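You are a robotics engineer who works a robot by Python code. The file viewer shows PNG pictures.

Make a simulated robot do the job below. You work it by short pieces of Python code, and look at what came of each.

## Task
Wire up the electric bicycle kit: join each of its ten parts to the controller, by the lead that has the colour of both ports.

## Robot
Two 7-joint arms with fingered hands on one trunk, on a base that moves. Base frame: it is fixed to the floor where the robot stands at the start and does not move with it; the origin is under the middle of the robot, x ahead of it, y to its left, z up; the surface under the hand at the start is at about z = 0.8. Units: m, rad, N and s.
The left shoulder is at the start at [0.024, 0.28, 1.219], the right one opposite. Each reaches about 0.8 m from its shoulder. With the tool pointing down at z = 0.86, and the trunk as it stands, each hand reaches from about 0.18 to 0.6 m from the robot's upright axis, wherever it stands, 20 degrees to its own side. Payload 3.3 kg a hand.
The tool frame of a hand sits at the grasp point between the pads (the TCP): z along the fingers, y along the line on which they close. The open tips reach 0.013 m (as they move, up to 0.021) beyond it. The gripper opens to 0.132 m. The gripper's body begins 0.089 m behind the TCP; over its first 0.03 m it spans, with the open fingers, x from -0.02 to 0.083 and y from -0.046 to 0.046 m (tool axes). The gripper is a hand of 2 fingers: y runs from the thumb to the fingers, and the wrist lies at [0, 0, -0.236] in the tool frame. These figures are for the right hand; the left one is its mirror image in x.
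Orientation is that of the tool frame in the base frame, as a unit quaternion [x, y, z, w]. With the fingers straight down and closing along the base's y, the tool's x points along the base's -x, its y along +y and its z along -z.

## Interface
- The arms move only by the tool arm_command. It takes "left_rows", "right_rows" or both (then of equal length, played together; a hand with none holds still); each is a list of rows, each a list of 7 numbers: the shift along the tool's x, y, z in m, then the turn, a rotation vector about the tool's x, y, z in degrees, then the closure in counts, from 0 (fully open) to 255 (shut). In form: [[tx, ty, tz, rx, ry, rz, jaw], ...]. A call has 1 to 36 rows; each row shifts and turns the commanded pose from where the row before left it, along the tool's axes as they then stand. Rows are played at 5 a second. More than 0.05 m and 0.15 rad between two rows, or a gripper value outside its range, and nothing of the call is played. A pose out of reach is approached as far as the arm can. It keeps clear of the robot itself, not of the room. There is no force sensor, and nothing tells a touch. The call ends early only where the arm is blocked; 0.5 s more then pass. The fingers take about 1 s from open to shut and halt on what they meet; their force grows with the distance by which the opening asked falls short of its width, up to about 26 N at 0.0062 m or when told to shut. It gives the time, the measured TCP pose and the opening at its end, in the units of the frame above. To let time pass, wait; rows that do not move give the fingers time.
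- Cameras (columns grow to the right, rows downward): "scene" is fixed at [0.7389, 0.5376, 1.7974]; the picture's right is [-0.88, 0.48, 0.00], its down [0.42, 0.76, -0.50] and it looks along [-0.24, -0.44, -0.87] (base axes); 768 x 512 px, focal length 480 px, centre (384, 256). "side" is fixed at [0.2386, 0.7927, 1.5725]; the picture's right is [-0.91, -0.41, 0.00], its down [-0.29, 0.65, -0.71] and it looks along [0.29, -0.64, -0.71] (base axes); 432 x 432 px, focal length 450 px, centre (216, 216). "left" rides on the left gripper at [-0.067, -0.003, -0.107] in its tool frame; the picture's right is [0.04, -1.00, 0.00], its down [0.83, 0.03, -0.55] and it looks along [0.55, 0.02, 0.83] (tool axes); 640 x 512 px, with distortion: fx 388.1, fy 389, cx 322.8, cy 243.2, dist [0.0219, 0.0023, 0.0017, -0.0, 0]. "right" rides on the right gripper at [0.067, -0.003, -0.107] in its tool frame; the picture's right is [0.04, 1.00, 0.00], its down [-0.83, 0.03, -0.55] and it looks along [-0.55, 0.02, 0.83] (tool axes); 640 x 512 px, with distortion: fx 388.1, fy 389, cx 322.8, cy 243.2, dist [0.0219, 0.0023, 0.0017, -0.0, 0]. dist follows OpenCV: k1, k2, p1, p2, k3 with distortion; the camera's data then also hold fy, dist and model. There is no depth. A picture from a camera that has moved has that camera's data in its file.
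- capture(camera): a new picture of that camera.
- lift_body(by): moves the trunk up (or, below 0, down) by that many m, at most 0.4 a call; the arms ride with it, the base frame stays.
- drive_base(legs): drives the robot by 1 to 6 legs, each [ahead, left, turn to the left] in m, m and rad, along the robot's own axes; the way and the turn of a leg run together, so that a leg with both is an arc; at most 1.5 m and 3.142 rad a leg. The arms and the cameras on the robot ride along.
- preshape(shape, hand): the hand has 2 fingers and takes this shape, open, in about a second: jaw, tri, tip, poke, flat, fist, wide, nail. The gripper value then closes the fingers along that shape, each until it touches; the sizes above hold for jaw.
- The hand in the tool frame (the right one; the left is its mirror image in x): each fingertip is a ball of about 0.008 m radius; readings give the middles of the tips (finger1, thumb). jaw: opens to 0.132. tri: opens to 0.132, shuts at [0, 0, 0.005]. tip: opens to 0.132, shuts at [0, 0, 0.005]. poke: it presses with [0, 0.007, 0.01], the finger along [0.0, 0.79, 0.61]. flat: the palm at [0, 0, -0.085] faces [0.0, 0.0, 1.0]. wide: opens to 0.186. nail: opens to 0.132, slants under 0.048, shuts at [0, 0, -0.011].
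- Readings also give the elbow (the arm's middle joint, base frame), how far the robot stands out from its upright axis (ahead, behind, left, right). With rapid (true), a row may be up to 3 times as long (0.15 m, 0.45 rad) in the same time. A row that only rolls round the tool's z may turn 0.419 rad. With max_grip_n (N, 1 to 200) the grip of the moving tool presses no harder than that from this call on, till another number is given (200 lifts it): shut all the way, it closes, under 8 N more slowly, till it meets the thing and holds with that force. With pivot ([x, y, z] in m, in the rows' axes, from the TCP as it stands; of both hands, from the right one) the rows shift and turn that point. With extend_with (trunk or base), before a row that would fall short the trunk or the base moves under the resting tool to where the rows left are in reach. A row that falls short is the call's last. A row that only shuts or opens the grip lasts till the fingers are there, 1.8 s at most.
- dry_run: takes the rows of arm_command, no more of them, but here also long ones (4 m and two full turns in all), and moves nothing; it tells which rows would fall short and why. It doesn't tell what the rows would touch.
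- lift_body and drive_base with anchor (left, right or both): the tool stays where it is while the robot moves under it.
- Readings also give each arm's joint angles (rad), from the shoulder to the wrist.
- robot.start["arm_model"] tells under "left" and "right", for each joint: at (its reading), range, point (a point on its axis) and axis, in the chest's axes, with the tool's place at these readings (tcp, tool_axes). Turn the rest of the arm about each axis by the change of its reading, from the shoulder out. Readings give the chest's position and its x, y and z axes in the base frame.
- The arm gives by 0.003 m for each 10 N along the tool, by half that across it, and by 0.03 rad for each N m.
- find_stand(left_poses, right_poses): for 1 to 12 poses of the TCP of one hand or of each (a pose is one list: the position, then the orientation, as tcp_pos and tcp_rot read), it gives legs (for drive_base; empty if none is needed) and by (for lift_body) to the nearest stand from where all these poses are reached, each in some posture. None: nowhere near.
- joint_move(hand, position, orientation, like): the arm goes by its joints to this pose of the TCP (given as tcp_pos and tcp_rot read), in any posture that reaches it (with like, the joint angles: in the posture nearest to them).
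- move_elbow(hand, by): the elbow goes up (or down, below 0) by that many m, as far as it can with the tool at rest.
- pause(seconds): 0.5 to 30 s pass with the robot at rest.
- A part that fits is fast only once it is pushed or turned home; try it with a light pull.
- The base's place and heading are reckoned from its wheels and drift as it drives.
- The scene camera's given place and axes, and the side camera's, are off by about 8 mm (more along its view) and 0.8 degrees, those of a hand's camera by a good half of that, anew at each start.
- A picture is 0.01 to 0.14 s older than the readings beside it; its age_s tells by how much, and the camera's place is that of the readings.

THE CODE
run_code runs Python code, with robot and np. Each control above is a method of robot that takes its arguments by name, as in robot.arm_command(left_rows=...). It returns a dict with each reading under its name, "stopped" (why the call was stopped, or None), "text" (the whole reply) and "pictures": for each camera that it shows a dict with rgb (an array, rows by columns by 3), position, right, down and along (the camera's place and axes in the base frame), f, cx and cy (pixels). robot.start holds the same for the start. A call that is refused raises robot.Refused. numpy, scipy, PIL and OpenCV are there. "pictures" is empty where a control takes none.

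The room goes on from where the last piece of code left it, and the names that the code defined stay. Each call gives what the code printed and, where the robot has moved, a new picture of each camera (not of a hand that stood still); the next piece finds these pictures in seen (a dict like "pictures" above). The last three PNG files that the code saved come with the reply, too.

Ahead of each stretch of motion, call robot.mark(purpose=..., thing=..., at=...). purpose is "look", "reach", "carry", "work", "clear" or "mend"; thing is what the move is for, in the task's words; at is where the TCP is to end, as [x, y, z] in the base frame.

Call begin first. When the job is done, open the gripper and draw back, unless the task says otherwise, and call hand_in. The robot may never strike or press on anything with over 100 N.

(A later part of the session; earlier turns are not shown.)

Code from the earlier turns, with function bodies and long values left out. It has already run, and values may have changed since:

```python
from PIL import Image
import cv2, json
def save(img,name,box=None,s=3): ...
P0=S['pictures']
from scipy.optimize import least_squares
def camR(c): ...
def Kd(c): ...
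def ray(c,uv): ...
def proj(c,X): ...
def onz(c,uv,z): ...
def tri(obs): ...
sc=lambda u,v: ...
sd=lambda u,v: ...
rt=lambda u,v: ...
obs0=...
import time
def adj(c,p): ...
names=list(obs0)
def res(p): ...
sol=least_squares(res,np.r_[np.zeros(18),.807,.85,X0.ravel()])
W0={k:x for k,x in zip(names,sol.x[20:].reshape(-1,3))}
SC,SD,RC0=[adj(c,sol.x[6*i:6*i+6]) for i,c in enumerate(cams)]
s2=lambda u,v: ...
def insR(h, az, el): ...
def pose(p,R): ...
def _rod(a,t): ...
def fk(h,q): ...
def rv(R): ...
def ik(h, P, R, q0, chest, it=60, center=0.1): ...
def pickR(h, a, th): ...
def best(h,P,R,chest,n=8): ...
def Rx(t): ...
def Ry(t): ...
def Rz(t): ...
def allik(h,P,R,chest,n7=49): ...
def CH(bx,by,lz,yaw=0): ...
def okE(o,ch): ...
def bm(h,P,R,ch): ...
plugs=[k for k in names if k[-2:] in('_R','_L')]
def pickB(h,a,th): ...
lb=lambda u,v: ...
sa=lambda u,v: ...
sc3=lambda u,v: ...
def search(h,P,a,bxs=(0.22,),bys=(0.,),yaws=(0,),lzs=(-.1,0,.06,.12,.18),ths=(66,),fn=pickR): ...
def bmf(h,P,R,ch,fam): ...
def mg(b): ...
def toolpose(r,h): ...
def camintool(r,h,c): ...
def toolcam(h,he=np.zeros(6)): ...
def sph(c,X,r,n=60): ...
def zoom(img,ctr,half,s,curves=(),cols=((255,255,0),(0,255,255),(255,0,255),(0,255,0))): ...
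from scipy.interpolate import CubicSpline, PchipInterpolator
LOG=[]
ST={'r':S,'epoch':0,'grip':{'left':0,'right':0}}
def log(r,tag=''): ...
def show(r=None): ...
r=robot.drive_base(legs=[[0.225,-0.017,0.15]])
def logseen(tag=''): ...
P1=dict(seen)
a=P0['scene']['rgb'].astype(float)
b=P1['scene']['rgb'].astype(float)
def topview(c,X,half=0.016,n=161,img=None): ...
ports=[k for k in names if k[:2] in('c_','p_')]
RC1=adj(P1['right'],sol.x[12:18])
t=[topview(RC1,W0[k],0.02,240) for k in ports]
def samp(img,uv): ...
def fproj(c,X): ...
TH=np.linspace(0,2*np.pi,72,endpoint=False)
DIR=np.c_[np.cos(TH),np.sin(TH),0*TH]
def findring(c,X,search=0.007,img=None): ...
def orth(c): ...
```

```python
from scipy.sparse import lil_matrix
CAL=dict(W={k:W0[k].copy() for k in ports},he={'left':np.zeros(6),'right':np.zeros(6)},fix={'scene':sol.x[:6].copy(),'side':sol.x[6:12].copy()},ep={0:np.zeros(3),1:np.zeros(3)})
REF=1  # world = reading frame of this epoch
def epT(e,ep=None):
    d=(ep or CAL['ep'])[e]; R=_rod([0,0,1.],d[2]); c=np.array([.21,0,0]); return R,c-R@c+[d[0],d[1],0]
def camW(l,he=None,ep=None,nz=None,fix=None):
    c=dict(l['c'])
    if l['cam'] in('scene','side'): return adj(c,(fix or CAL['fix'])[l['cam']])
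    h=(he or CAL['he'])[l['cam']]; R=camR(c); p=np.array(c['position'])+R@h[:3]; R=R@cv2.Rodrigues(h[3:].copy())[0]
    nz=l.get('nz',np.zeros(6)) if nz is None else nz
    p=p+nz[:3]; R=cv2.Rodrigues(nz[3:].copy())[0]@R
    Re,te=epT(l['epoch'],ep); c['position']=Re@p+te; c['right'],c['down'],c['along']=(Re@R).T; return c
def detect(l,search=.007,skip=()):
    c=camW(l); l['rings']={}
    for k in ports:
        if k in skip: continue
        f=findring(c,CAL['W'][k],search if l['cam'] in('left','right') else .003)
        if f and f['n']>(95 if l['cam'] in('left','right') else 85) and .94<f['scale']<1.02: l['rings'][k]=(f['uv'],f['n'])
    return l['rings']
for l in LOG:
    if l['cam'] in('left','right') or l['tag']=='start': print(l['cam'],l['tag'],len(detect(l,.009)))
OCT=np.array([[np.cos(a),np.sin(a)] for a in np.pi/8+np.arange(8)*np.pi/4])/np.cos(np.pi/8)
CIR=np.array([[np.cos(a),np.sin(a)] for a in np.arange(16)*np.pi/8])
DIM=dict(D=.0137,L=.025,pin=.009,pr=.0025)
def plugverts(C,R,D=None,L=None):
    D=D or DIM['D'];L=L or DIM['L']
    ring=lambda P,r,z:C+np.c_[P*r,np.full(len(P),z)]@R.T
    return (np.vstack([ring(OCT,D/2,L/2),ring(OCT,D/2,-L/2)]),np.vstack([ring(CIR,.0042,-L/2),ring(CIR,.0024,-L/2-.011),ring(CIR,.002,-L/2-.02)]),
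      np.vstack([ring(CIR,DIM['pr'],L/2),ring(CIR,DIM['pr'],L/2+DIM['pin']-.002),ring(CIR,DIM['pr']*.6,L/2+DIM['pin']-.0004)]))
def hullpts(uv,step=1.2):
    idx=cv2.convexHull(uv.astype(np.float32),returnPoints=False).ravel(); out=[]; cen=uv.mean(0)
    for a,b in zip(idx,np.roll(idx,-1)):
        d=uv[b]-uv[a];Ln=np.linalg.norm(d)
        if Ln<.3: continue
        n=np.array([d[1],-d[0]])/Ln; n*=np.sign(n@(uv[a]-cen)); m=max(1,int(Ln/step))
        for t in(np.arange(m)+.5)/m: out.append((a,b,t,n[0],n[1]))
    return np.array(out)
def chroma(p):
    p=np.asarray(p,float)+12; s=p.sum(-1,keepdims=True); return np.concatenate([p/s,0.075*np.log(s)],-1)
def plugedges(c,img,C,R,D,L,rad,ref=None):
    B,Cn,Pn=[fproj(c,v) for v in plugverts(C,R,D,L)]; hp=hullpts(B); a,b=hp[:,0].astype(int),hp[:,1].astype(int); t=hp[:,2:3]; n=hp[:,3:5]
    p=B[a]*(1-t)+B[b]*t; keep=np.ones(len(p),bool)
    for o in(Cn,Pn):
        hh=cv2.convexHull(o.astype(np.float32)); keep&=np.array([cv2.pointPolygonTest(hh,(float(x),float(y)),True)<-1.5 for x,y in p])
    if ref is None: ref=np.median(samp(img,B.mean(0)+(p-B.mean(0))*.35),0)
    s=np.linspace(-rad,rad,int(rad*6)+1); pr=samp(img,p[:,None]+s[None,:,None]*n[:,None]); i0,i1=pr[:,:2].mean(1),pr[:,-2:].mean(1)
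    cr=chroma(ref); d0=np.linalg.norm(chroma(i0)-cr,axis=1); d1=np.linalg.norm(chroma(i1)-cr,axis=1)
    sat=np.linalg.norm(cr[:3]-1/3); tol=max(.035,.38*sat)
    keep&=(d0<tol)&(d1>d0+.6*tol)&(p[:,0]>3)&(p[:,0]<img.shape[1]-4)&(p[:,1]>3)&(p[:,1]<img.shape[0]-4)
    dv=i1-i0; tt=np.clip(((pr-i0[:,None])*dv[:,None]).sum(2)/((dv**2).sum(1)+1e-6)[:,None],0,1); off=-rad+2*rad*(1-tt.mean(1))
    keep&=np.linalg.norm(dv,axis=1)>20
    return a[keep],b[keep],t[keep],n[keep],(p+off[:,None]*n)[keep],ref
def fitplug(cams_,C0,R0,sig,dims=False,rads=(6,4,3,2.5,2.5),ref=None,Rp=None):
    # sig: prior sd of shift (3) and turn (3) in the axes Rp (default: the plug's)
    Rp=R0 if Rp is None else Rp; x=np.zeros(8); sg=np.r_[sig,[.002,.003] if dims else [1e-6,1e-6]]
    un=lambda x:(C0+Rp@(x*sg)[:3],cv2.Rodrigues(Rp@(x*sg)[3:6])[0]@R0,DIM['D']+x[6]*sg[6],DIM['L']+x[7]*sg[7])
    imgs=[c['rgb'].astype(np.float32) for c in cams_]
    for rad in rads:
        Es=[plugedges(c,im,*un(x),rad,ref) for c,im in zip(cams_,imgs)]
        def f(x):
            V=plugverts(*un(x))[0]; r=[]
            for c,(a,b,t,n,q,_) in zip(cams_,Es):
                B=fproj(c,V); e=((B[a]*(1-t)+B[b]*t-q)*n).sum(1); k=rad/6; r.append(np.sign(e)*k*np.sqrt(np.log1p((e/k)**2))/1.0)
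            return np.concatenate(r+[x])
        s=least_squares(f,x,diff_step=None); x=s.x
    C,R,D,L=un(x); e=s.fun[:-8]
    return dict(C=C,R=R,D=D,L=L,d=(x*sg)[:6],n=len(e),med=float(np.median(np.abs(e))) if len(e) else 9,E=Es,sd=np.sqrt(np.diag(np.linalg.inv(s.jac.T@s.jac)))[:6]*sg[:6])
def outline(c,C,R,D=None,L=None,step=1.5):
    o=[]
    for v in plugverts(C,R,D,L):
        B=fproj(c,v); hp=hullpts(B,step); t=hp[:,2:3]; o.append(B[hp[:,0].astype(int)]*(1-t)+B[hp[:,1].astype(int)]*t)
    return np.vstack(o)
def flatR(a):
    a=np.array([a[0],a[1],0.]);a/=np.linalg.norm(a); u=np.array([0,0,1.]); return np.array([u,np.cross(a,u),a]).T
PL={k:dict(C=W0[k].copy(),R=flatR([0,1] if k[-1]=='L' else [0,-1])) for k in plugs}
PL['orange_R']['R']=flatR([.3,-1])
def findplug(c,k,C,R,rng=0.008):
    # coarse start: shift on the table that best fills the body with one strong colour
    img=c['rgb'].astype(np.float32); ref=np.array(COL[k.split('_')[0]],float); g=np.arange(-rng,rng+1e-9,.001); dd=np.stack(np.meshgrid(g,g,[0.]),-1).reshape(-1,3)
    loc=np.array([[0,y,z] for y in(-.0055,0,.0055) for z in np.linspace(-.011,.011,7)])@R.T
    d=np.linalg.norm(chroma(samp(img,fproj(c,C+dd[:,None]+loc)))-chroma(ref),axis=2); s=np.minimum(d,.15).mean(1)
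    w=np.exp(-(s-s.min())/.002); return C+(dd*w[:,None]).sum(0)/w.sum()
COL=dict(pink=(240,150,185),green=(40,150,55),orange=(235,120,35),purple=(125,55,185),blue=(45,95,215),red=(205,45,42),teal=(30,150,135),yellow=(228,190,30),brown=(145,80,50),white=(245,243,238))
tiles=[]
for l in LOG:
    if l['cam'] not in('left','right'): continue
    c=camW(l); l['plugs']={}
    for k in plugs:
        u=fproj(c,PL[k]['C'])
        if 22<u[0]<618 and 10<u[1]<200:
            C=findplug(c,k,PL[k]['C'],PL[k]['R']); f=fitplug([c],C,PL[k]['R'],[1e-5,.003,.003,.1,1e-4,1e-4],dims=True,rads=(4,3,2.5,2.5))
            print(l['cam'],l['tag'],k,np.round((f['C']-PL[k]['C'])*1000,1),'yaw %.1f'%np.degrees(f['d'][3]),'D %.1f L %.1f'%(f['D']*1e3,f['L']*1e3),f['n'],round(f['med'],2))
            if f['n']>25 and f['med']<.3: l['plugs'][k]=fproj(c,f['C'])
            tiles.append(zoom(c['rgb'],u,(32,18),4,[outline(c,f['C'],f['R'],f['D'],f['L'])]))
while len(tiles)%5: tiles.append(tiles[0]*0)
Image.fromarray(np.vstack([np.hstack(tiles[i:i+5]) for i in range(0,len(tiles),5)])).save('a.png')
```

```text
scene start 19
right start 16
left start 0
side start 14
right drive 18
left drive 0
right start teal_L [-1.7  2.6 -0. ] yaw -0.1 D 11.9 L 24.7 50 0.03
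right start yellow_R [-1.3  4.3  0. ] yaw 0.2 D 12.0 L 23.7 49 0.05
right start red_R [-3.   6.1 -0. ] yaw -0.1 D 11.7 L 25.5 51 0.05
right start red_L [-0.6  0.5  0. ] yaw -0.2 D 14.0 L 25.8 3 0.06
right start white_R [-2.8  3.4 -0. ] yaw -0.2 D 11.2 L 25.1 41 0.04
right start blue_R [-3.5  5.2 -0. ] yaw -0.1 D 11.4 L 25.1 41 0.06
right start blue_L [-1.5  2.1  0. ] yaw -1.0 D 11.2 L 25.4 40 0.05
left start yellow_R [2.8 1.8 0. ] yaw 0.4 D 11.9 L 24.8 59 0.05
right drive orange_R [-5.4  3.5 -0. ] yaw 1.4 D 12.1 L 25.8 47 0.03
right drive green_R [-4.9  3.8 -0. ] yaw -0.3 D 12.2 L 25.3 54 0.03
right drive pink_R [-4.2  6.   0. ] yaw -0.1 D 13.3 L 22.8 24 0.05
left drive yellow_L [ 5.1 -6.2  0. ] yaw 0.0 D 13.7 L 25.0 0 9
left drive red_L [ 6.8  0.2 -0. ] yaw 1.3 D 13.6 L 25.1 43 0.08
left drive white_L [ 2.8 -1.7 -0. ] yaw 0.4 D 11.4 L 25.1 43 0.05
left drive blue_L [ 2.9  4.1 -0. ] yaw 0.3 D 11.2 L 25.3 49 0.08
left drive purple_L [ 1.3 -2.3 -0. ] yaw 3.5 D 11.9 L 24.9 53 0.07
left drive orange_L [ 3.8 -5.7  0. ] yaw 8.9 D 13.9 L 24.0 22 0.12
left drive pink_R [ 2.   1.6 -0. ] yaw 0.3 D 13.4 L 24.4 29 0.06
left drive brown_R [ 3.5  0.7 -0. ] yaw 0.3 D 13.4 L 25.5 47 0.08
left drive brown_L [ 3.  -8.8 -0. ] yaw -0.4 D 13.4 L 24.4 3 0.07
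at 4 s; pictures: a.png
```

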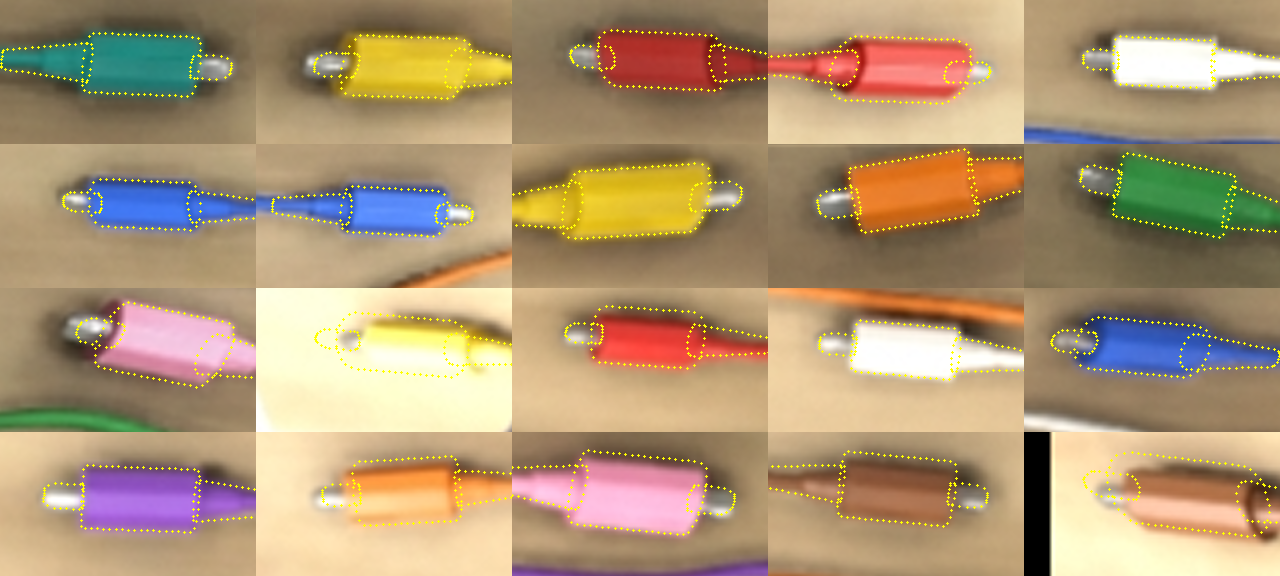

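```python
DIM.update(D=.012,L=.025,pin=.010,pr=.0024)
def plugedges(c,img,C,R,D,L,rad,ref=None):
    B,Cn,Pn=[fproj(c,v) for v in plugverts(C,R,D,L)]; hp=hullpts(B); a,b=hp[:,0].astype(int),hp[:,1].astype(int); t=hp[:,2:3]; n=hp[:,3:5]
    p=B[a]*(1-t)+B[b]*t; keep=np.ones(len(p),bool)
    for o in(Cn,Pn):
        hh=cv2.convexHull(o.astype(np.float32)); keep&=np.array([cv2.pointPolygonTest(hh,(float(x),float(y)),True)<-1.5 for x,y in p])
    if ref is None: ref=np.median(samp(img,B.mean(0)+(p-B.mean(0))*.45),0)
    s=np.linspace(-rad,rad,int(rad*6)+1); pr=samp(img,p[:,None]+s[None,:,None]*n[:,None]); i0,i1=pr[:,:2].mean(1),pr[:,-2:].mean(1)
    cr=chroma(ref); d0=np.linalg.norm(chroma(i0)-cr,axis=1); d1=np.linalg.norm(chroma(i1)-cr,axis=1)
    sat=np.linalg.norm(cr[:3]-1/3); tol=max(.04,.55*sat)
    keep&=(d0<tol)&(d1>d0+max(.02,.2*sat))&(p[:,0]>3)&(p[:,0]<img.shape[1]-4)&(p[:,1]>3)&(p[:,1]<img.shape[0]-4)
    dv=i1-i0; tt=np.clip(((pr-i0[:,None])*dv[:,None]).sum(2)/((dv**2).sum(1)+1e-6)[:,None],0,1); off=-rad+2*rad*(1-tt.mean(1))
    keep&=np.linalg.norm(dv,axis=1)>20
    return a[keep],b[keep],t[keep],n[keep],(p+off[:,None]*n)[keep],ref
def detplugs(l,keys,show=True,vmax=200,rng=.008):
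    c=camW(l); l.setdefault('plugs',{}); tiles=[]
    for k in keys:
        u=fproj(c,PL[k]['C'])
        if (PL[k]['C']-c['position'])@c['along']>.05 and 22<u[0]<618 and 10<u[1]<vmax:
            C=findplug(c,k,PL[k]['C'],PL[k]['R'],rng); f=fitplug([c],C,PL[k]['R'],[1e-5,.003,.003,.1,1e-4,1e-4],rads=(4,3,2.5,2.5))
            if show: print(l['cam'],l['tag'],k,np.round((f['C']-PL[k]['C'])*1000,1),'yaw %.1f'%np.degrees(f['d'][3]),f['n'],round(f['med'],2))
            l['plugs'].pop(k,None)
            if f['n']>35 and f['med']<.2: l['plugs'][k]=fproj(c,f['C'])
            tiles.append(zoom(c['rgb'],u,(32,18),4,[outline(c,f['C'],f['R'])]))
    return tiles
def grid(tiles,n,name):
    tiles=list(tiles)
    while len(tiles)%n: tiles.append(tiles[0]*0)
    Image.fromarray(np.vstack([np.hstack(tiles[i:i+n]) for i in range(0,len(tiles),n)])).save(name)
tiles=[]
for l in LOG:
    if l['cam'] in('left','right'): tiles+=detplugs(l,plugs,False)
grid(tiles,5,'a.png')
LOG[0]['plugs']={k:np.array(obs0[k][0]) for k in plugs}; LOG[3]['plugs']={k:np.array(obs0[k][1]) for k in plugs if obs0[k][1] and k!='teal_R'}
CAL['zp']=.8115; CAL['P']={k:W0[k][:2].copy() for k in plugs}
def bundle(verbose=True):
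    Ls=[l for l in LOG if l.get('rings') or l.get('plugs')]; Hs=[l for l in Ls if l['cam'] in('left','right')]; eps=[e for e in CAL['ep'] if e!=REF]
    x0=np.concatenate([np.concatenate([CAL['W'][k] for k in ports]),np.concatenate([CAL['P'][k] for k in plugs]),[CAL['zp']],CAL['he']['left'],CAL['he']['right'],CAL['fix']['scene'],CAL['fix']['side']]+[CAL['ep'][e] for e in eps]+[l.get('nz',np.zeros(6)) for l in Hs])
    def un(x):
        W=dict(zip(ports,x[:60].reshape(-1,3))); P=dict(zip(plugs,x[60:100].reshape(-1,2))); i=101
        he={'left':x[i:i+6],'right':x[i+6:i+12]}; fix={'scene':x[i+12:i+18],'side':x[i+18:i+24]}; i+=24
        ep={REF:np.zeros(3)}
        for e in eps: ep[e]=x[i:i+3]; i+=3
        return W,P,x[100],he,fix,ep,x[i:].reshape(-1,6)
    def f(x):
        W,P,zp,he,fix,ep,nz=un(x); r=[]; j=0
        for l in Ls:
            hand=l['cam'] in he; c=camW(l,he,ep,nz[j] if hand else None,fix); j+=hand
            if l.get('rings'):
                ks=list(l['rings']); e=(fproj(c,np.array([W[k] for k in ks]))-np.array([l['rings'][k][0] for k in ks]))/np.array([.12 if l['rings'][k][1]>128 and hand else .3 for k in ks])[:,None]; r.append(e.ravel())
            if l.get('plugs'):
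                ks=list(l['plugs']); r.append(((fproj(c,np.array([[*P[k],zp] for k in ks]))-np.array([l['plugs'][k] for k in ks]))/(.35 if hand else .6)).ravel())
        r=np.concatenate(r); r=np.sign(r)*2*np.sqrt(np.log1p((r/2)**2))
        zc=np.array([W[k][2] for k in ports[:10]])
        pr=[(zc-zc.mean())/.00005,(nz/np.r_[[SN[0]]*3,[SN[1]]*3]).ravel()]+[he[h]/np.r_[[.002]*3,[.006]*3] for h in he]+[fix[h]/np.r_[[.006]*3,[.009]*3] for h in fix]+[ep[e]/[.01,.01,.01] for e in eps]
        return np.concatenate([r]+pr)
    s=least_squares(f,x0,x_scale=1e-3,max_nfev=12); W,P,zp,he,fix,ep,nz=un(s.x); CAL.update(W=W,P=P,zp=zp,he=he,fix=fix,ep=ep)
    for l,n in zip(Hs,nz): l['nz']=n
    sd=np.sqrt(np.diag(np.linalg.inv(s.jac.T@s.jac)))
    if verbose:
        print('rms',np.sqrt(np.mean(s.fun**2)),'zp',zp,'+-',sd[100],'zc',W['c_pink'],sd[15:18]); print('he',{h:np.round(v*1e3,1).tolist() for h,v in he.items()},'ep',{h:np.round(v*1e3,1).tolist() for h,v in ep.items()}); print('nz rms',np.round(np.sqrt((nz**2).mean(0))*1e3,2))
SN=[.001,.002]
bundle()
for k in ports: print(k,np.round(CAL['W'][k],4))
for k in plugs: PL[k]['C']=np.array([*CAL['P'][k],CAL['zp']]); print(k,np.round(PL[k]['C'],4))
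```

```text
rms 0.3849344692527795 zp 0.8112336022076077 +- 0.002980541940190806 zc [ 0.71570585 -0.04451041  0.85594353] [0.00217154 0.00215852 0.00286821]
he {'left': [-0.7, 1.2, -1.0, -1.1, -0.1, 0.3], 'right': [-1.1, 1.5, 0.3, -4.6, -3.9, -3.6]} ep {1: [0.0, 0.0, 0.0], 0: [-2.3, -0.2, 1.2]}
nz rms [0.47 0.4  0.79 1.24 0.78 0.36]
c_brown [ 0.6717 -0.0446  0.8559]
c_yellow [ 0.6718 -0.0085  0.8559]
c_purple [0.6719 0.0275 0.8559]
c_orange [0.672  0.0635 0.8559]
c_blue [0.6721 0.0997 0.8559]
c_pink [ 0.7157 -0.0445  0.8559]
c_white [ 0.7158 -0.0085  0.8559]
c_teal [0.7158 0.0274 0.8559]
c_red [0.7159 0.0635 0.8559]
c_green [0.7159 0.0995 0.8559]
p_yellow [ 0.7544 -0.3175  0.865 ]
p_orange [ 0.6596 -0.2576  0.8553]
p_brown [ 0.6698 -0.1626  0.8473]
p_teal [ 0.7944 -0.1876  0.8412]
p_pink [ 0.8246 -0.0827  0.8514]
p_green [0.8245 0.0184 0.8438]
p_white [0.8245 0.178  0.8613]
p_red [0.8151 0.2872 0.8807]
p_blue [0.6549 0.2179 0.8427]
p_purple [0.6851 0.3178 0.8467]
teal_R [ 0.3824 -0.4482  0.8112]
teal_L [ 0.381  -0.0477  0.8112]
yellow_R [0.3777 0.0551 0.8112]
yellow_L [0.3788 0.5176 0.8112]
red_R [ 0.4209 -0.3063  0.8112]
red_L [0.4208 0.1132 0.8112]
white_R [ 0.4629 -0.1841  0.8112]
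white_L [0.4631 0.2041 0.8112]
blue_R [ 0.4864 -0.2961  0.8112]
blue_L [0.4874 0.0059 0.8112]
purple_R [ 0.5339 -0.2271  0.8112]
purple_L [0.5346 0.2315 0.8112]
orange_R [ 0.5771 -0.1355  0.8112]
orange_L [0.4657 0.3075 0.8112]
green_R [ 0.5797 -0.0508  0.8112]
green_L [0.5812 0.2589 0.8112]
pink_R [0.5587 0.1422 0.8112]
pink_L [0.5593 0.4464 0.8112]
brown_R [0.4994 0.2144 0.8112]
brown_L [0.5004 0.519  0.8112]
at 4 s; pictures: a.png
```

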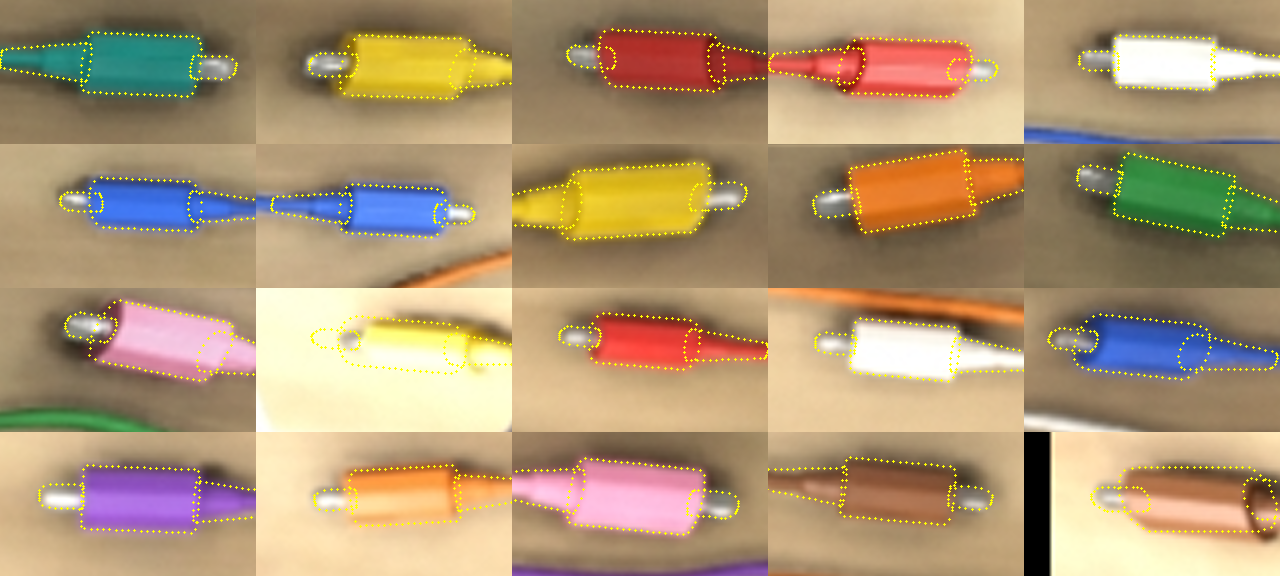

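```python
CMD={}
def meas(h,r=None):
    r=r or ST['r']; return toolpose(r,h)
def synccmd(hs=('left','right')):
    for h in hs: CMD[h]=meas(h); ST.setdefault('nf',{})[h]=1
synccmd()
def w2g(w): return float(np.clip(255*(1-w/0.132),0,255))
def W2B(P,R=None):
    Re,te=epT(ST['epoch']); P=Re.T@(np.array(P,float)-te); return P if R is None else (P,Re.T@R)
def B2W(P,R=None):
    Re,te=epT(ST['epoch']); P=Re@np.array(P,float)+te; return P if R is None else (P,Re@R)
def curve(h,keys,vmax,wmax,start=None):
    # keys: (P,R,grip) in the reading frame; returns f(s), effort in rows
    P,R=start or CMD[h]; Ps=[P]+[np.array(k[0],float) for k in keys]; Rs=[R]+[k[1] for k in keys]; G=[ST['grip'][h]]
    for k in keys: G.append(G[-1] if len(k)<3 or k[2] is None else k[2])
    ef=[max(np.linalg.norm(Ps[i+1]-Ps[i])/vmax,np.linalg.norm(rv(Rs[i].T@Rs[i+1]))/wmax,.6) for i in range(len(keys))]; t=np.r_[0,np.cumsum(ef)]; T=t[-1]; t=t/T
    fp=PchipInterpolator(t,np.array(Ps)); fg=PchipInterpolator(t,G); Rm=Rs[len(Rs)//2] if len(Rs)>2 else Rs[0]
    fr=PchipInterpolator(t,np.array([rv(Rm.T@x) for x in Rs]))
    return (lambda s:(fp(s),Rm@cv2.Rodrigues(fr(s))[0],float(np.clip(fg(s),0,255)))),T
def ease(n,a=.25):
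    u=(np.arange(n)+.5)/n; v=np.minimum(1,np.minimum(u,1-u)/a)*.85+.15; return np.cumsum(v)/v.sum()
def mkrows(h,poses,start=None):
    P,R=start or CMD[h]; rows=[]
    for p,r_,g in poses: rows.append([*(R.T@(p-P)),*np.degrees(rv(R.T@r_)),g]); P,R=p,r_
    return [[float(x) for x in w] for w in rows]
def plan(left=None,right=None,vmax=.04,wmax=.135,nmin=2):
    K={h:k for h,k in(('left',left),('right',right)) if k}; F={h:curve(h,k,vmax,wmax) for h,k in K.items()}
    n=max(nmin,int(np.ceil(max(f[1] for f in F.values())*1.15)))
    while True:
        Q={h:[F[h][0](min(s,1)) for s in ease(n)] for h in K}; rows={h:mkrows(h,Q[h]) for h in K}
        if all(np.linalg.norm(np.array(w)[:,:3],axis=1).max()<.049 and np.linalg.norm(np.array(w)[:,3:6],axis=1).max()<8.5 for w in rows.values()): return Q
        n+=1
def dry(Q):
    rows={h+'_rows':mkrows(h,q) for h,q in Q.items()}; d=robot.dry_run(**rows); return d
def play(Q,free=True,tag='',**kw):
    n=len(next(iter(Q.values())))
    for i in range(0,n,36):
        part={h:q[i:i+36] for h,q in Q.items()}
        r=robot.arm_command(**{h+'_rows':mkrows(h,q) for h,q in part.items()},**kw); log(r,tag)
        for h,q in part.items(): CMD[h]=q[-1][:2]; ST['grip'][h]=q[-1][2]
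        if r['stopped']: print('STOPPED',r['stopped']); print(r['text'][-400:]); return r
    for h in Q:
        P,R=meas(h); dP=P-CMD[h][0]; dR=rv(R@CMD[h][1].T); print(h,'meas-cmd mm',np.round(dP*1e3,1),'mrad',np.round(dR*1e3,1),'w',r[h+'_width'],'q',np.round(r[h+'_joint angles'],2).tolist())
        if free and np.linalg.norm(dP)<.005:
            ST['nf'][h]+=1; g=max(1/ST['nf'][h],.15); CMD[h]=(CMD[h][0]+g*dP,cv2.Rodrigues(g*dR)[0]@CMD[h][1])
    return r
TIPZ=.005
def graspTCP(h,C,a,th,back=.0025,hz=.002):
    # pads' middle: `back` behind the body's centre, hz above the axis
    a=np.array([a[0],a[1],0.]);a/=np.linalg.norm(a); R=pickR(h,a,th); return np.array(C)-a*back+[0,0,hz]-R[:,2]*TIPZ,R
Pg,Rg=graspTCP('left',PL['pink_R']['C'],[0,-1],70)
Q=plan(left=[(Pg-Rg[:,2]*.03,Rg,w2g(.024))])
print(len(Q['left'])); d=dry(Q); print(d['text'],{k:v for k,v in d.items() if k not in('text','pictures')})
```

```text
13
every row is in reach
left fingertips at the last pose, as now bent (base frame): [[0.484, 0.155, 0.843], [0.633, 0.155, 0.843]] {'stopped': None, 'every row is in reach': '', 'left fingertips at the last pose, as now bent (base frame)': [[0.484, 0.155, 0.843], [0.633, 0.155, 0.843]]}
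at 4 s; pictures: scene, side
```

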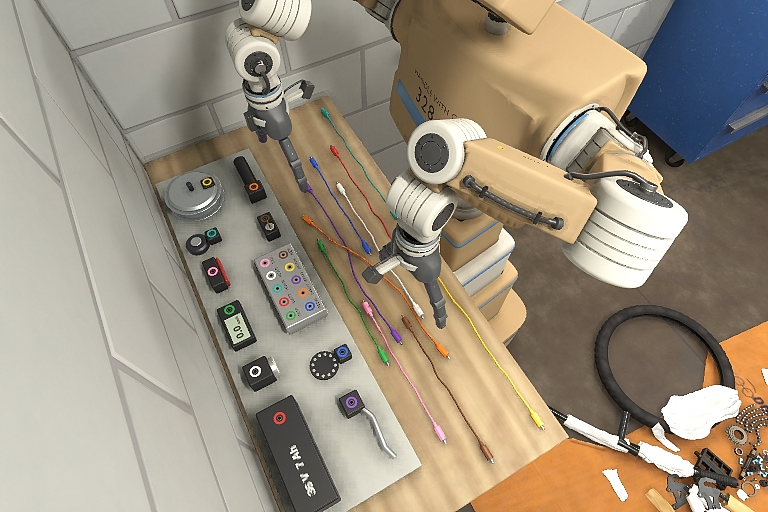

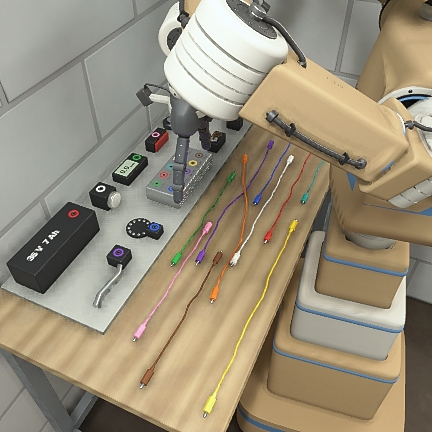

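```python
robot.mark(purpose='reach',thing='pink lead, first plug',at=[float(x) for x in Pg])
r=play(Q,tag='hover pink_R'); print(r['left_fingertips'],list(r['pictures']))
```

```text
left meas-cmd mm [-0.5 -0.6  2.2] mrad [-0.5 -0.2 -1.4] w 0.0251 q [1.6, 0.45, -1.94, 1.76, -0.9, 0.08, -0.41]
[[-0.0003, 0.0196, 0.0055], [0.0, -0.0196, 0.0047]] []
at 7 s; pictures: scene, left, side
```

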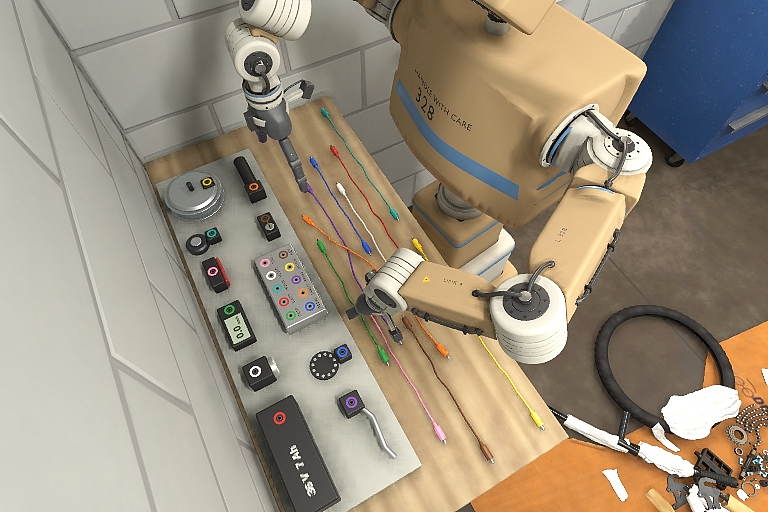

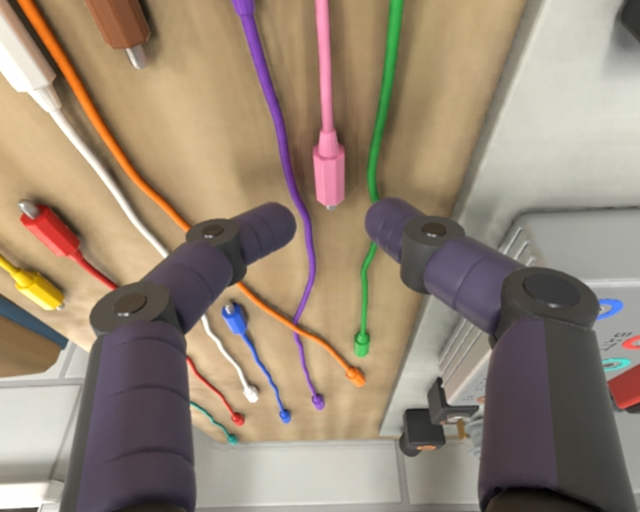

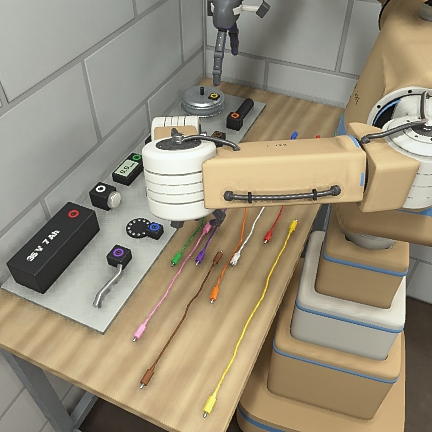

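```python
def snap(cam,tag=''):
    r=robot.capture(camera=cam); c=r['pictures'][cam]
    l=dict(cam=cam,c=c,r={k:v for k,v in ST['r'].items() if k not in('pictures','arm_model')},epoch=ST['epoch'],tag=tag,cmd={h:CMD[h] for h in CMD}); LOG.append(l); return l
l=snap('left','hover pink_R'); print(l['c']['position'],seen['left']['position'])
t,R=camintool(ST['r'],'left',l['c']); print(np.round(t,4),np.round(R.T,4))
# nominal mounts as given
def _nom(h):
    s=1 if h=='right' else -1; M=np.array([[.039,s*.9992,0],[-s*.8325,.0325,-.553],[-s*.5525,.0215,.8332]]).T; u,_,vt=np.linalg.svd(M); return np.array([s*.067,-.003,-.107]),u@vt
NOM={h:_nom(h) for h in('left','right')}
def toolcam(h,he=None,img=None):
    he=CAL['he'][h] if he is None else he; c=dict(P0[h]); c['rgb']=img; t,R=NOM[h]; c['position']=t+R@he[:3]; c['right'],c['down'],c['along']=(R@cv2.Rodrigues(he[3:].copy())[0]).T; return c
tc=toolcam('left')
for uv,x in(((212,233),-.009),((433,229),-.009),((130,304),-.011),((550,288),-.011),((115,505),-.011),((545,500),-.011)):
    o,v=ray(tc,uv); print(uv,np.round(o+v*(x-o[0])/v[0],4))
c=camW(l); tiles=detplugs(l,plugs,True,430,.005); grid(tiles,4,'b.png')
Image.fromarray(zoom(l['c']['rgb'],(328,200),(110,80),5,[sph(tc,X,.008) for X in np.array(ST['r']['left_fingertips'])]+[outline(c,PL['pink_R']['C'],PL['pink_R']['R'])])).save('a.png')
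```

```text
[0.5601 0.2565 0.9258] [0.5601 0.2565 0.9258]
[-0.0679 -0.0018 -0.1072] [[ 0.0421 -0.9991 -0.0014]
 [ 0.8338  0.0359 -0.5509]
 [ 0.5504  0.022   0.8346]]
(212, 233) [-0.009   0.0315 -0.0148]
(433, 229) [-0.009  -0.0306 -0.0166]
(130, 304) [-0.011   0.0413 -0.0459]
(550, 288) [-0.011  -0.0483 -0.0448]
(115, 505) [-0.011   0.0269 -0.0845]
(545, 500) [-0.011  -0.0282 -0.0848]
left hover pink_R teal_L [-0.6 -0.8  0. ] yaw 0.8 4 0.16
left hover pink_R yellow_R [1.  2.7 0. ] yaw 0.9 33 0.05
left hover pink_R red_R [-2.4  0.7 -0. ] yaw 2.6 15 0.17
left hover pink_R red_L [ 7.1  3.4 -0. ] yaw -1.8 87 0.12
left hover pink_R white_R [4.1 4.2 0. ] yaw -3.7 12 0.36
left hover pink_R blue_R [0.1 0.1 0. ] yaw 0.0 0 9
left hover pink_R blue_L [ 2.1  4.8 -0. ] yaw -1.2 23 0.1
left hover pink_R purple_R [2.7 2.9 0. ] yaw -2.6 3 0.16
left hover pink_R orange_R [ 6.2  6.4 -0. ] yaw 1.7 11 0.31
left hover pink_R green_R [-0.2  4.9 -0. ] yaw 2.2 24 0.24
left hover pink_R pink_R [ 0.7  3.8 -0. ] yaw 0.1 110 0.21
at 7 s; pictures: b.png, a.png
```

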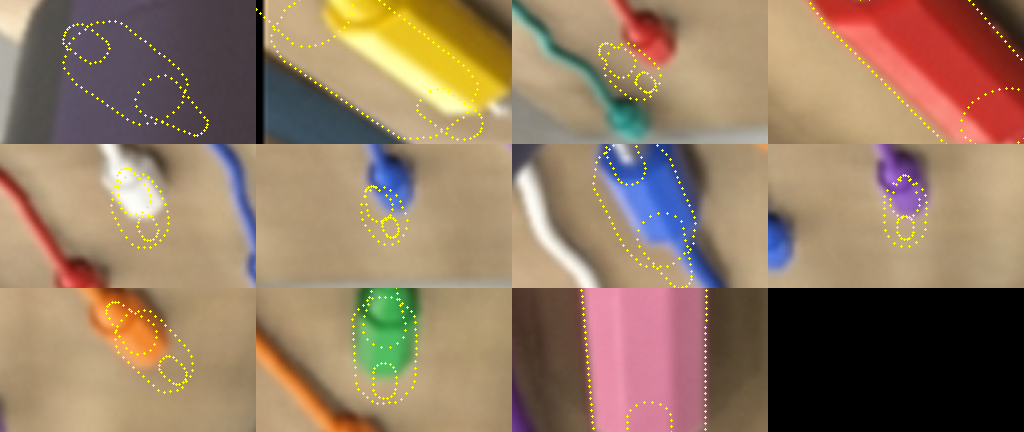

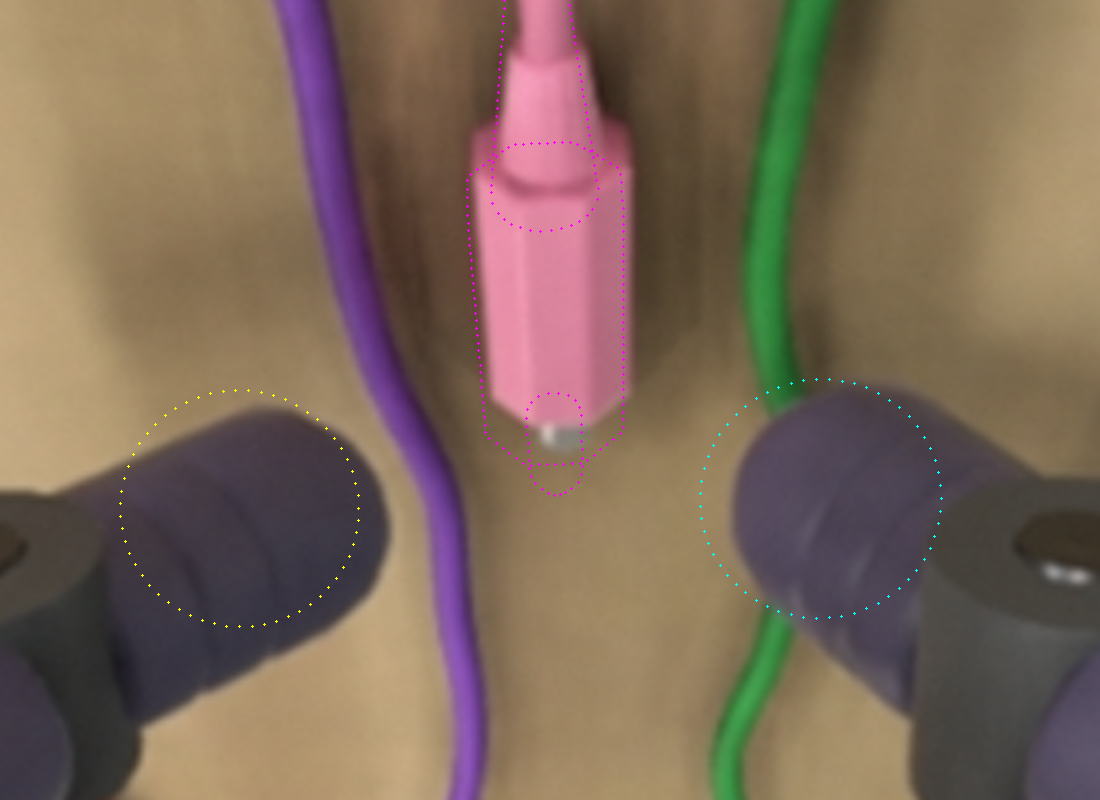

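```python
FT={'left':[],'right':[]}
ft=np.array(ST['r']['left_fingertips']); ft=np.array([[0,.0196,.005],[0,-.0196,.005]])
FT['left']+=[(ft[0],fproj(tc,np.array(ST['r']['left_fingertips'][0]))+[6.4,2.4]),(ft[1],fproj(tc,np.array(ST['r']['left_fingertips'][1]))+[6.4,1.3])]
FT['left']+=[(np.array([0,.074,.005]),np.array([109.2+4.5,235-1.5])),(np.array([0,-.074,.005]),np.array([554.3-1,216.8-1]))]
FT['right']+=[(np.array([0,.074,.005]),np.array([548.7-1.5,232.9+3.5])),(np.array([0,-.074,.005]),np.array([103-5,216.2+2]))]
def bundle(verbose=True,nfev=25):
    Ls=[l for l in LOG if l.get('rings') or l.get('plugs')]; Hs=[l for l in Ls if l['cam'] in('left','right')]; eps=[e for e in CAL['ep'] if e!=REF]
    x0=np.concatenate([np.concatenate([CAL['W'][k] for k in ports]),np.concatenate([CAL['P'][k] for k in plugs]),[CAL['zp']],CAL['he']['left'],CAL['he']['right'],CAL['fix']['scene'],CAL['fix']['side']]+[CAL['ep'][e] for e in eps]+[l.get('nz',np.zeros(6)) for l in Hs])
    def un(x):
        W=dict(zip(ports,x[:60].reshape(-1,3))); P=dict(zip(plugs,x[60:100].reshape(-1,2))); i=101
        he={'left':x[i:i+6],'right':x[i+6:i+12]}; fix={'scene':x[i+12:i+18],'side':x[i+18:i+24]}; i+=24
        ep={REF:np.zeros(3)}
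        for e in eps: ep[e]=x[i:i+3]; i+=3
        return W,P,x[100],he,fix,ep,x[i:].reshape(-1,6)
    def f(x):
        W,P,zp,he,fix,ep,nz=un(x); r=[]; j=0
        for l in Ls:
            hand=l['cam'] in he; c=camW(l,he,ep,nz[j] if hand else None,fix); j+=hand
            if l.get('rings'):
                ks=list(l['rings']); e=(fproj(c,np.array([W[k] for k in ks]))-np.array([l['rings'][k][0] for k in ks]))/np.array([.12 if l['rings'][k][1]>128 and hand else .3 for k in ks])[:,None]; r.append(e.ravel())
            if l.get('plugs'):
                ks=list(l['plugs']); r.append(((fproj(c,np.array([[*P[k],zp] for k in ks]))-np.array([l['plugs'][k] for k in ks]))/(.4 if hand else .6)).ravel())
        r=np.concatenate(r); r=r/(1+(r/4)**2)**.25
        Wc=np.array([W[k] for k in ports[:10]])
        pr=[(Wc[:,2]-Wc[:,2].mean())/.00005,[(np.linalg.norm(Wc[i+4]-Wc[i])-.144)/.00005 for i in(0,5)],(nz/np.r_[[SN[0]]*3,[SN[1]]*3]).ravel()]+[he[h]/np.r_[[.002]*3,[.007]*3] for h in he]+[fix[h]/np.r_[[.006]*3,[.009]*3] for h in fix]+[ep[e]/[.01,.01,.01] for e in eps]
        for h in he:
            tc=toolcam(h,he[h]); pr.append(((fproj(tc,np.array([a for a,b in FT[h]]))-np.array([b for a,b in FT[h]]))/1.3).ravel())
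        return np.concatenate([r]+pr)
    x=x0.copy()
    for it in range(6):
        r0=f(x); J=np.empty((len(r0),len(x)))
        for i in range(len(x)): y=x.copy(); y[i]+=1e-6; J[:,i]=(f(y)-r0)/1e-6
        dx=-np.linalg.solve(J.T@J+1e-2*np.eye(len(x)),J.T@r0); s=1
        while (f(x+s*dx)**2).sum()>(r0**2).sum() and s>.01: s/=2
        x=x+s*dx
        if np.abs(s*dx).max()<3e-5: break
    W,P,zp,he,fix,ep,nz=un(x); CAL.update(W=W,P=P,zp=zp,he=he,fix=fix,ep=ep)
    for l,n in zip(Hs,nz): l['nz']=n
    sd=np.sqrt(np.diag(np.linalg.inv(J.T@J+1e-2*np.eye(len(x)))))
    for k in plugs:
        if not PL[k].get('moved'): PL[k]['C']=np.array([*P[k],zp])
    if verbose:
        print('rms %.2f it %d zp %.4f +-%.4f'%(np.sqrt(np.mean(f(x)**2)),it,zp,sd[100]),'c_pink',np.round(W['c_pink'],4)); print(' he',{h:np.round(v*1e3,1).tolist() for h,v in he.items()},'ep',{h:np.round(v*1e3,1).tolist() for h,v in ep.items()}); print(' nz rms',np.round(np.sqrt((nz**2).mean(0))*1e3,2),'last',np.round(nz[-1]*1e3,1))
t0=time.time(); bundle(); print(time.time()-t0)
def detplugs(l,keys,show=True,vmax=200,rng=.008,nmin=35):
    c=camW(l); l.setdefault('plugs',{}); tiles=[]
    for k in keys:
        u=fproj(c,PL[k]['C']); dep=(PL[k]['C']-c['position'])@c['along']
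        if dep>.05 and 22<u[0]<618 and 10<u[1]<vmax:
            C=findplug(c,k,PL[k]['C'],PL[k]['R'],rng) if rng else PL[k]['C']; f=fitplug([c],C,PL[k]['R'],[1e-5,.003,.006,.1,1e-4,1e-4],rads=(5,4,3,2.5,2.5))
            if show: print(l['cam'],l['tag'],k,np.round((f['C']-PL[k]['C'])*1000,1),'yaw %.1f'%np.degrees(f['d'][3]),f['n'],round(f['med'],2))
            l['plugs'].pop(k,None)
            if f['n']>nmin and f['med']<.2: l['plugs'][k]=fproj(c,f['C'])
            s=dep/.06; tiles.append(cv2.resize(zoom(c['rgb'],u,110/s,s,[outline(c,f['C'],f['R'],step=6/s)]),(220,220)))
    return tiles
ks=['yellow_R','red_R','red_L','white_R','blue_R','blue_L','purple_R','orange_R','green_R','pink_R']
tiles=detplugs(l,ks,False,430,0,22); bundle(); tiles=detplugs(l,ks,True,430,0,22); bundle(); grid(tiles,5,'b.png')
```

```text
rms 0.39 it 5 zp 0.8078 +-0.0010 c_pink [ 0.7151 -0.0438  0.8532]
 he {'left': [-2.6, 0.2, -1.3, -2.9, -2.2, 4.3], 'right': [0.7, -1.9, 1.8, -9.0, -7.0, -5.2]} ep {1: [0.0, 0.0, 0.0], 0: [-2.4, 0.3, 0.3]}
 nz rms [0.48 0.24 0.61 0.8  0.62 0.41] last [-0.6  0.2  0.4 -0.2  0.5 -0.4]
1.8633427619934082
rms 0.39 it 4 zp 0.8067 +-0.0010 c_pink [ 0.7139 -0.0444  0.8522]
 he {'left': [-3.0, -0.6, -1.6, -8.8, 0.5, 3.5], 'right': [0.7, -1.7, 1.8, -6.9, -6.9, -5.8]} ep {1: [0.0, 0.0, 0.0], 0: [-3.0, 0.1, 0.2]}
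 nz rms [0.34 0.42 0.98 1.06 0.34 0.52] last [-0.3  0.7  1.4 -1.5  0.1 -0.3]
left hover pink_R yellow_R [ 2.1 -0.5 -0. ] yaw -0.3 48 0.11
left hover pink_R red_R [ 2.1  4.9 -0. ] yaw -1.2 21 0.2
left hover pink_R red_L [0.1 0.3 0. ] yaw 0.3 91 0.2
left hover pink_R white_R [-0.3  1.6 -0. ] yaw -1.4 24 0.15
left hover pink_R blue_R [ 0.8  3.3 -0. ] yaw -1.5 20 0.15
left hover pink_R blue_L [-0.1  0.1  0. ] yaw -0.8 48 0.12
left hover pink_R purple_R [ 1.3  1.4 -0. ] yaw 2.4 26 0.13
left hover pink_R orange_R [ 0.2 -0.3  0. ] yaw -1.3 31 0.18
left hover pink_R green_R [-0.1 -0.   0. ] yaw -0.1 37 0.14
left hover pink_R pink_R [ 0.1 -0.5  0. ] yaw -0.3 100 0.26
rms 0.42 it 2 zp 0.8064 +-0.0009 c_pink [ 0.7141 -0.0451  0.8517]
 he {'left': [-2.6, -0.5, -1.8, -8.8, -2.0, 3.0], 'right': [0.6, -1.8, 1.9, -7.1, -6.8, -6.7]} ep {1: [0.0, 0.0, 0.0], 0: [-2.7, -1.1, 0.3]}
 nz rms [0.36 0.85 1.18 0.99 0.58 0.45] last [-0.   1.4  1.8 -1.1  0.9 -0. ]
at 7 s; pictures: b.png
```

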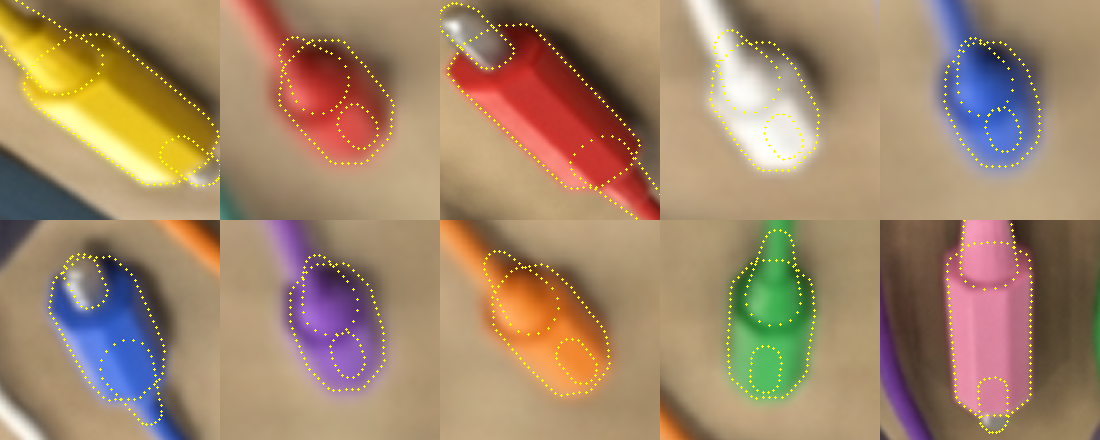

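```python
im=l['c']['rgb']; c=camW(l)
Image.fromarray(np.vstack([np.hstack([zoom(im,(328,170),42,8),zoom(im,(48,226),42,8)]),np.hstack([zoom(im,(122,35),42,8),zoom(im,(234,318),21,16)])])).save('a.png')
for nm,P in(('oct',np.array([[np.cos(a),np.sin(a)] for a in np.pi/8+np.arange(8)*np.pi/4])/np.cos(np.pi/8)),('hex',np.array([[np.cos(a),np.sin(a)] for a in np.pi/6+np.arange(6)*np.pi/3])/np.cos(np.pi/6))):
    OCT=P
    for k in('pink_R','red_L','blue_L','yellow_R'):
        f=fitplug([c],PL[k]['C'],PL[k]['R'],[1e-5,.003,.003,.05,1e-4,1e-4],dims=True); print(nm,k,round(f['D']*1e3,2),round(f['L']*1e3,2),f['n'],round(f['med'],3))
OCT=np.array([[np.cos(a),np.sin(a)] for a in np.pi/8+np.arange(8)*np.pi/4])/np.cos(np.pi/8)
```

```text
oct pink_R 12.5 25.18 104 0.053
oct red_L 12.46 25.26 95 0.121
oct blue_L 11.97 26.89 48 0.118
oct yellow_R 12.28 24.78 49 0.117
hex pink_R 11.05 26.73 100 0.043
hex red_L 11.34 26.7 88 0.114
hex blue_L 11.7 26.23 49 0.225
hex yellow_R 11.21 26.63 50 0.172
at 7 s; pictures: a.png
```

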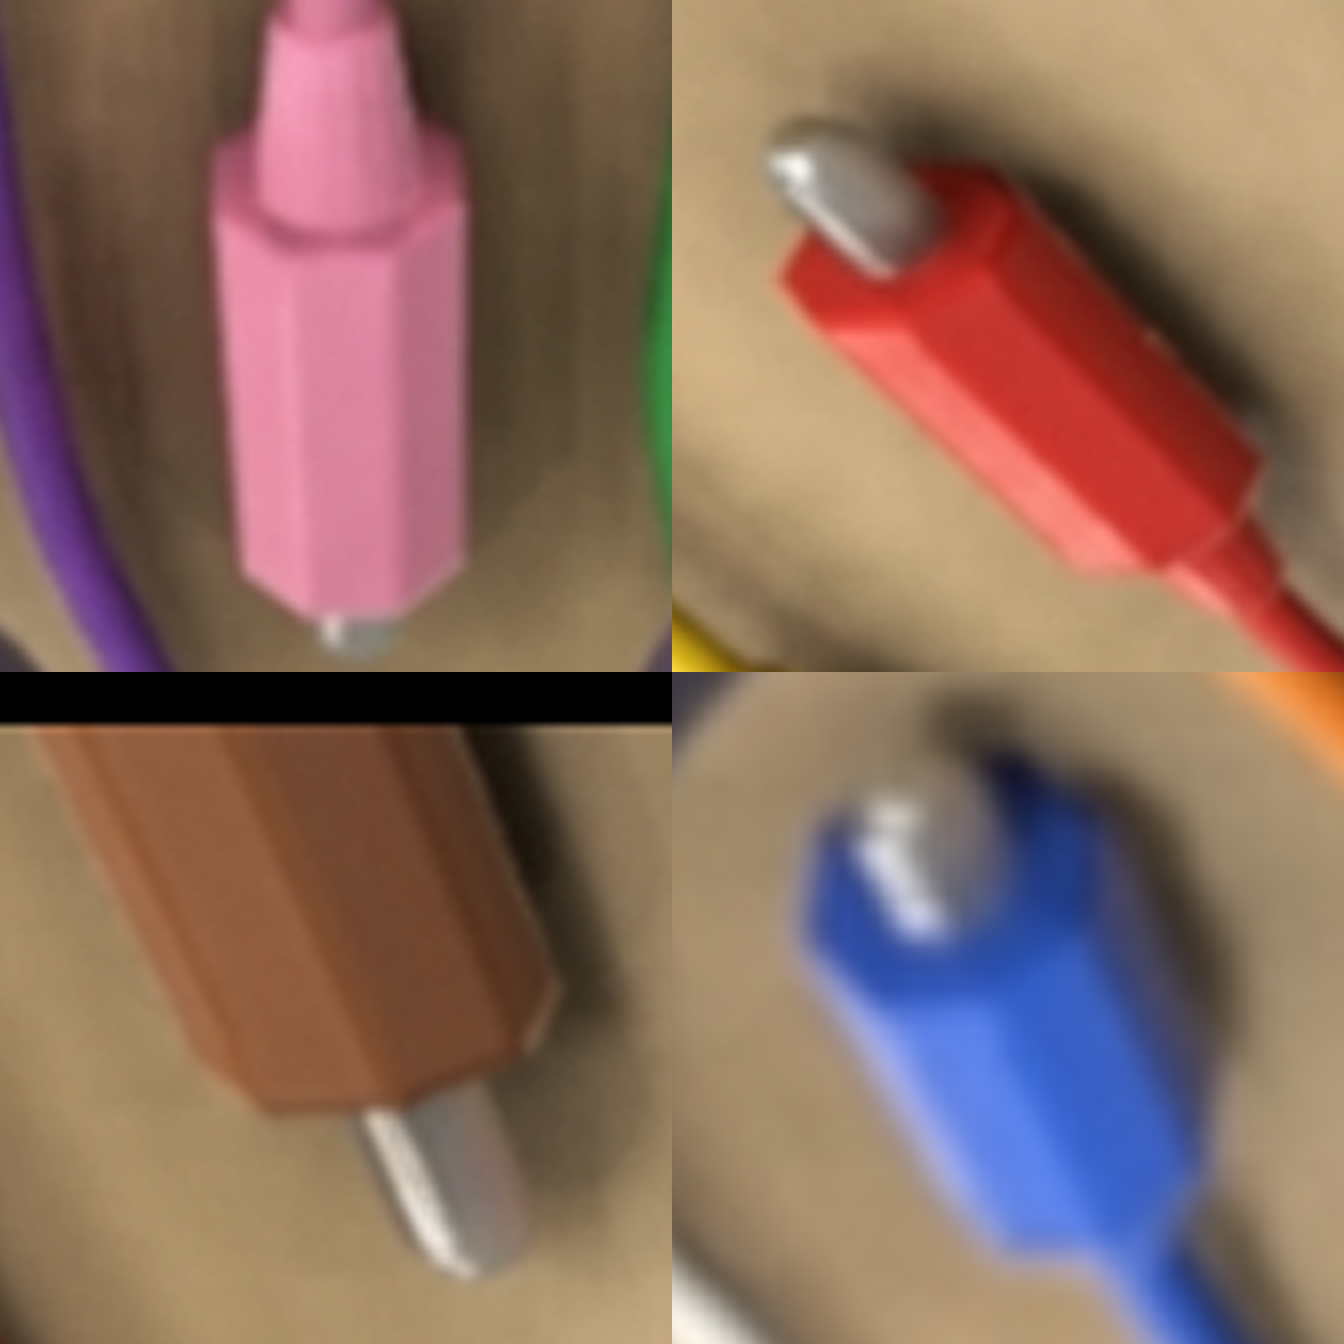

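```python
DIM['D']=.0124
def plan_view(l,X,half=.05,n=800,z=None,circles=()):
    c=camW(l); X=np.array([X[0],X[1],z or CAL['zp']-.004]); g=np.linspace(-half,half,n); yy,xx=np.meshgrid(-g,-g)
    uv=fproj(c,np.stack([X[0]+xx,X[1]+yy,0*xx+X[2]],-1)).astype(np.float32); o=cv2.remap(c['rgb'],uv[...,0],uv[...,1],cv2.INTER_CUBIC)
    px=lambda x,y:(int((half-(y-X[1]))/(2*half)*(n-1)),int((half-(x-X[0]))/(2*half)*(n-1)))
    st=.01 if half<.08 else .05
    for x in np.arange(np.ceil((X[0]-half)/st)*st,X[0]+half,st):
        cv2.putText(o,'%.2f'%x,(2,px(x,X[1])[1]+4),0,.45,(0,0,0),1)
        for y in np.arange(np.ceil((X[1]-half)/st)*st,X[1]+half,st): cv2.circle(o,px(x,y),1,(0,0,0),-1)
    for y in np.arange(np.ceil((X[1]-half)/st)*st,X[1]+half,st): cv2.putText(o,'%.2f'%y,(px(X[0],y)[0]-16,n-4),0,.45,(0,0,0),1)
    for x,y,r_ in circles: cv2.circle(o,px(x,y),int(r_/(2*half)*n),(0,255,255),1)
    return o
C=PL['pink_R']['C']; print(C)
Image.fromarray(plan_view(l,C+[0,.01,0],circles=[(C[0]+s*.0142,C[1]+.0025,.0053) for s in(1,-1)])).save('a.png')
```

```text
[0.55666359 0.14158625 0.80642272]
at 7 s; pictures: a.png
```

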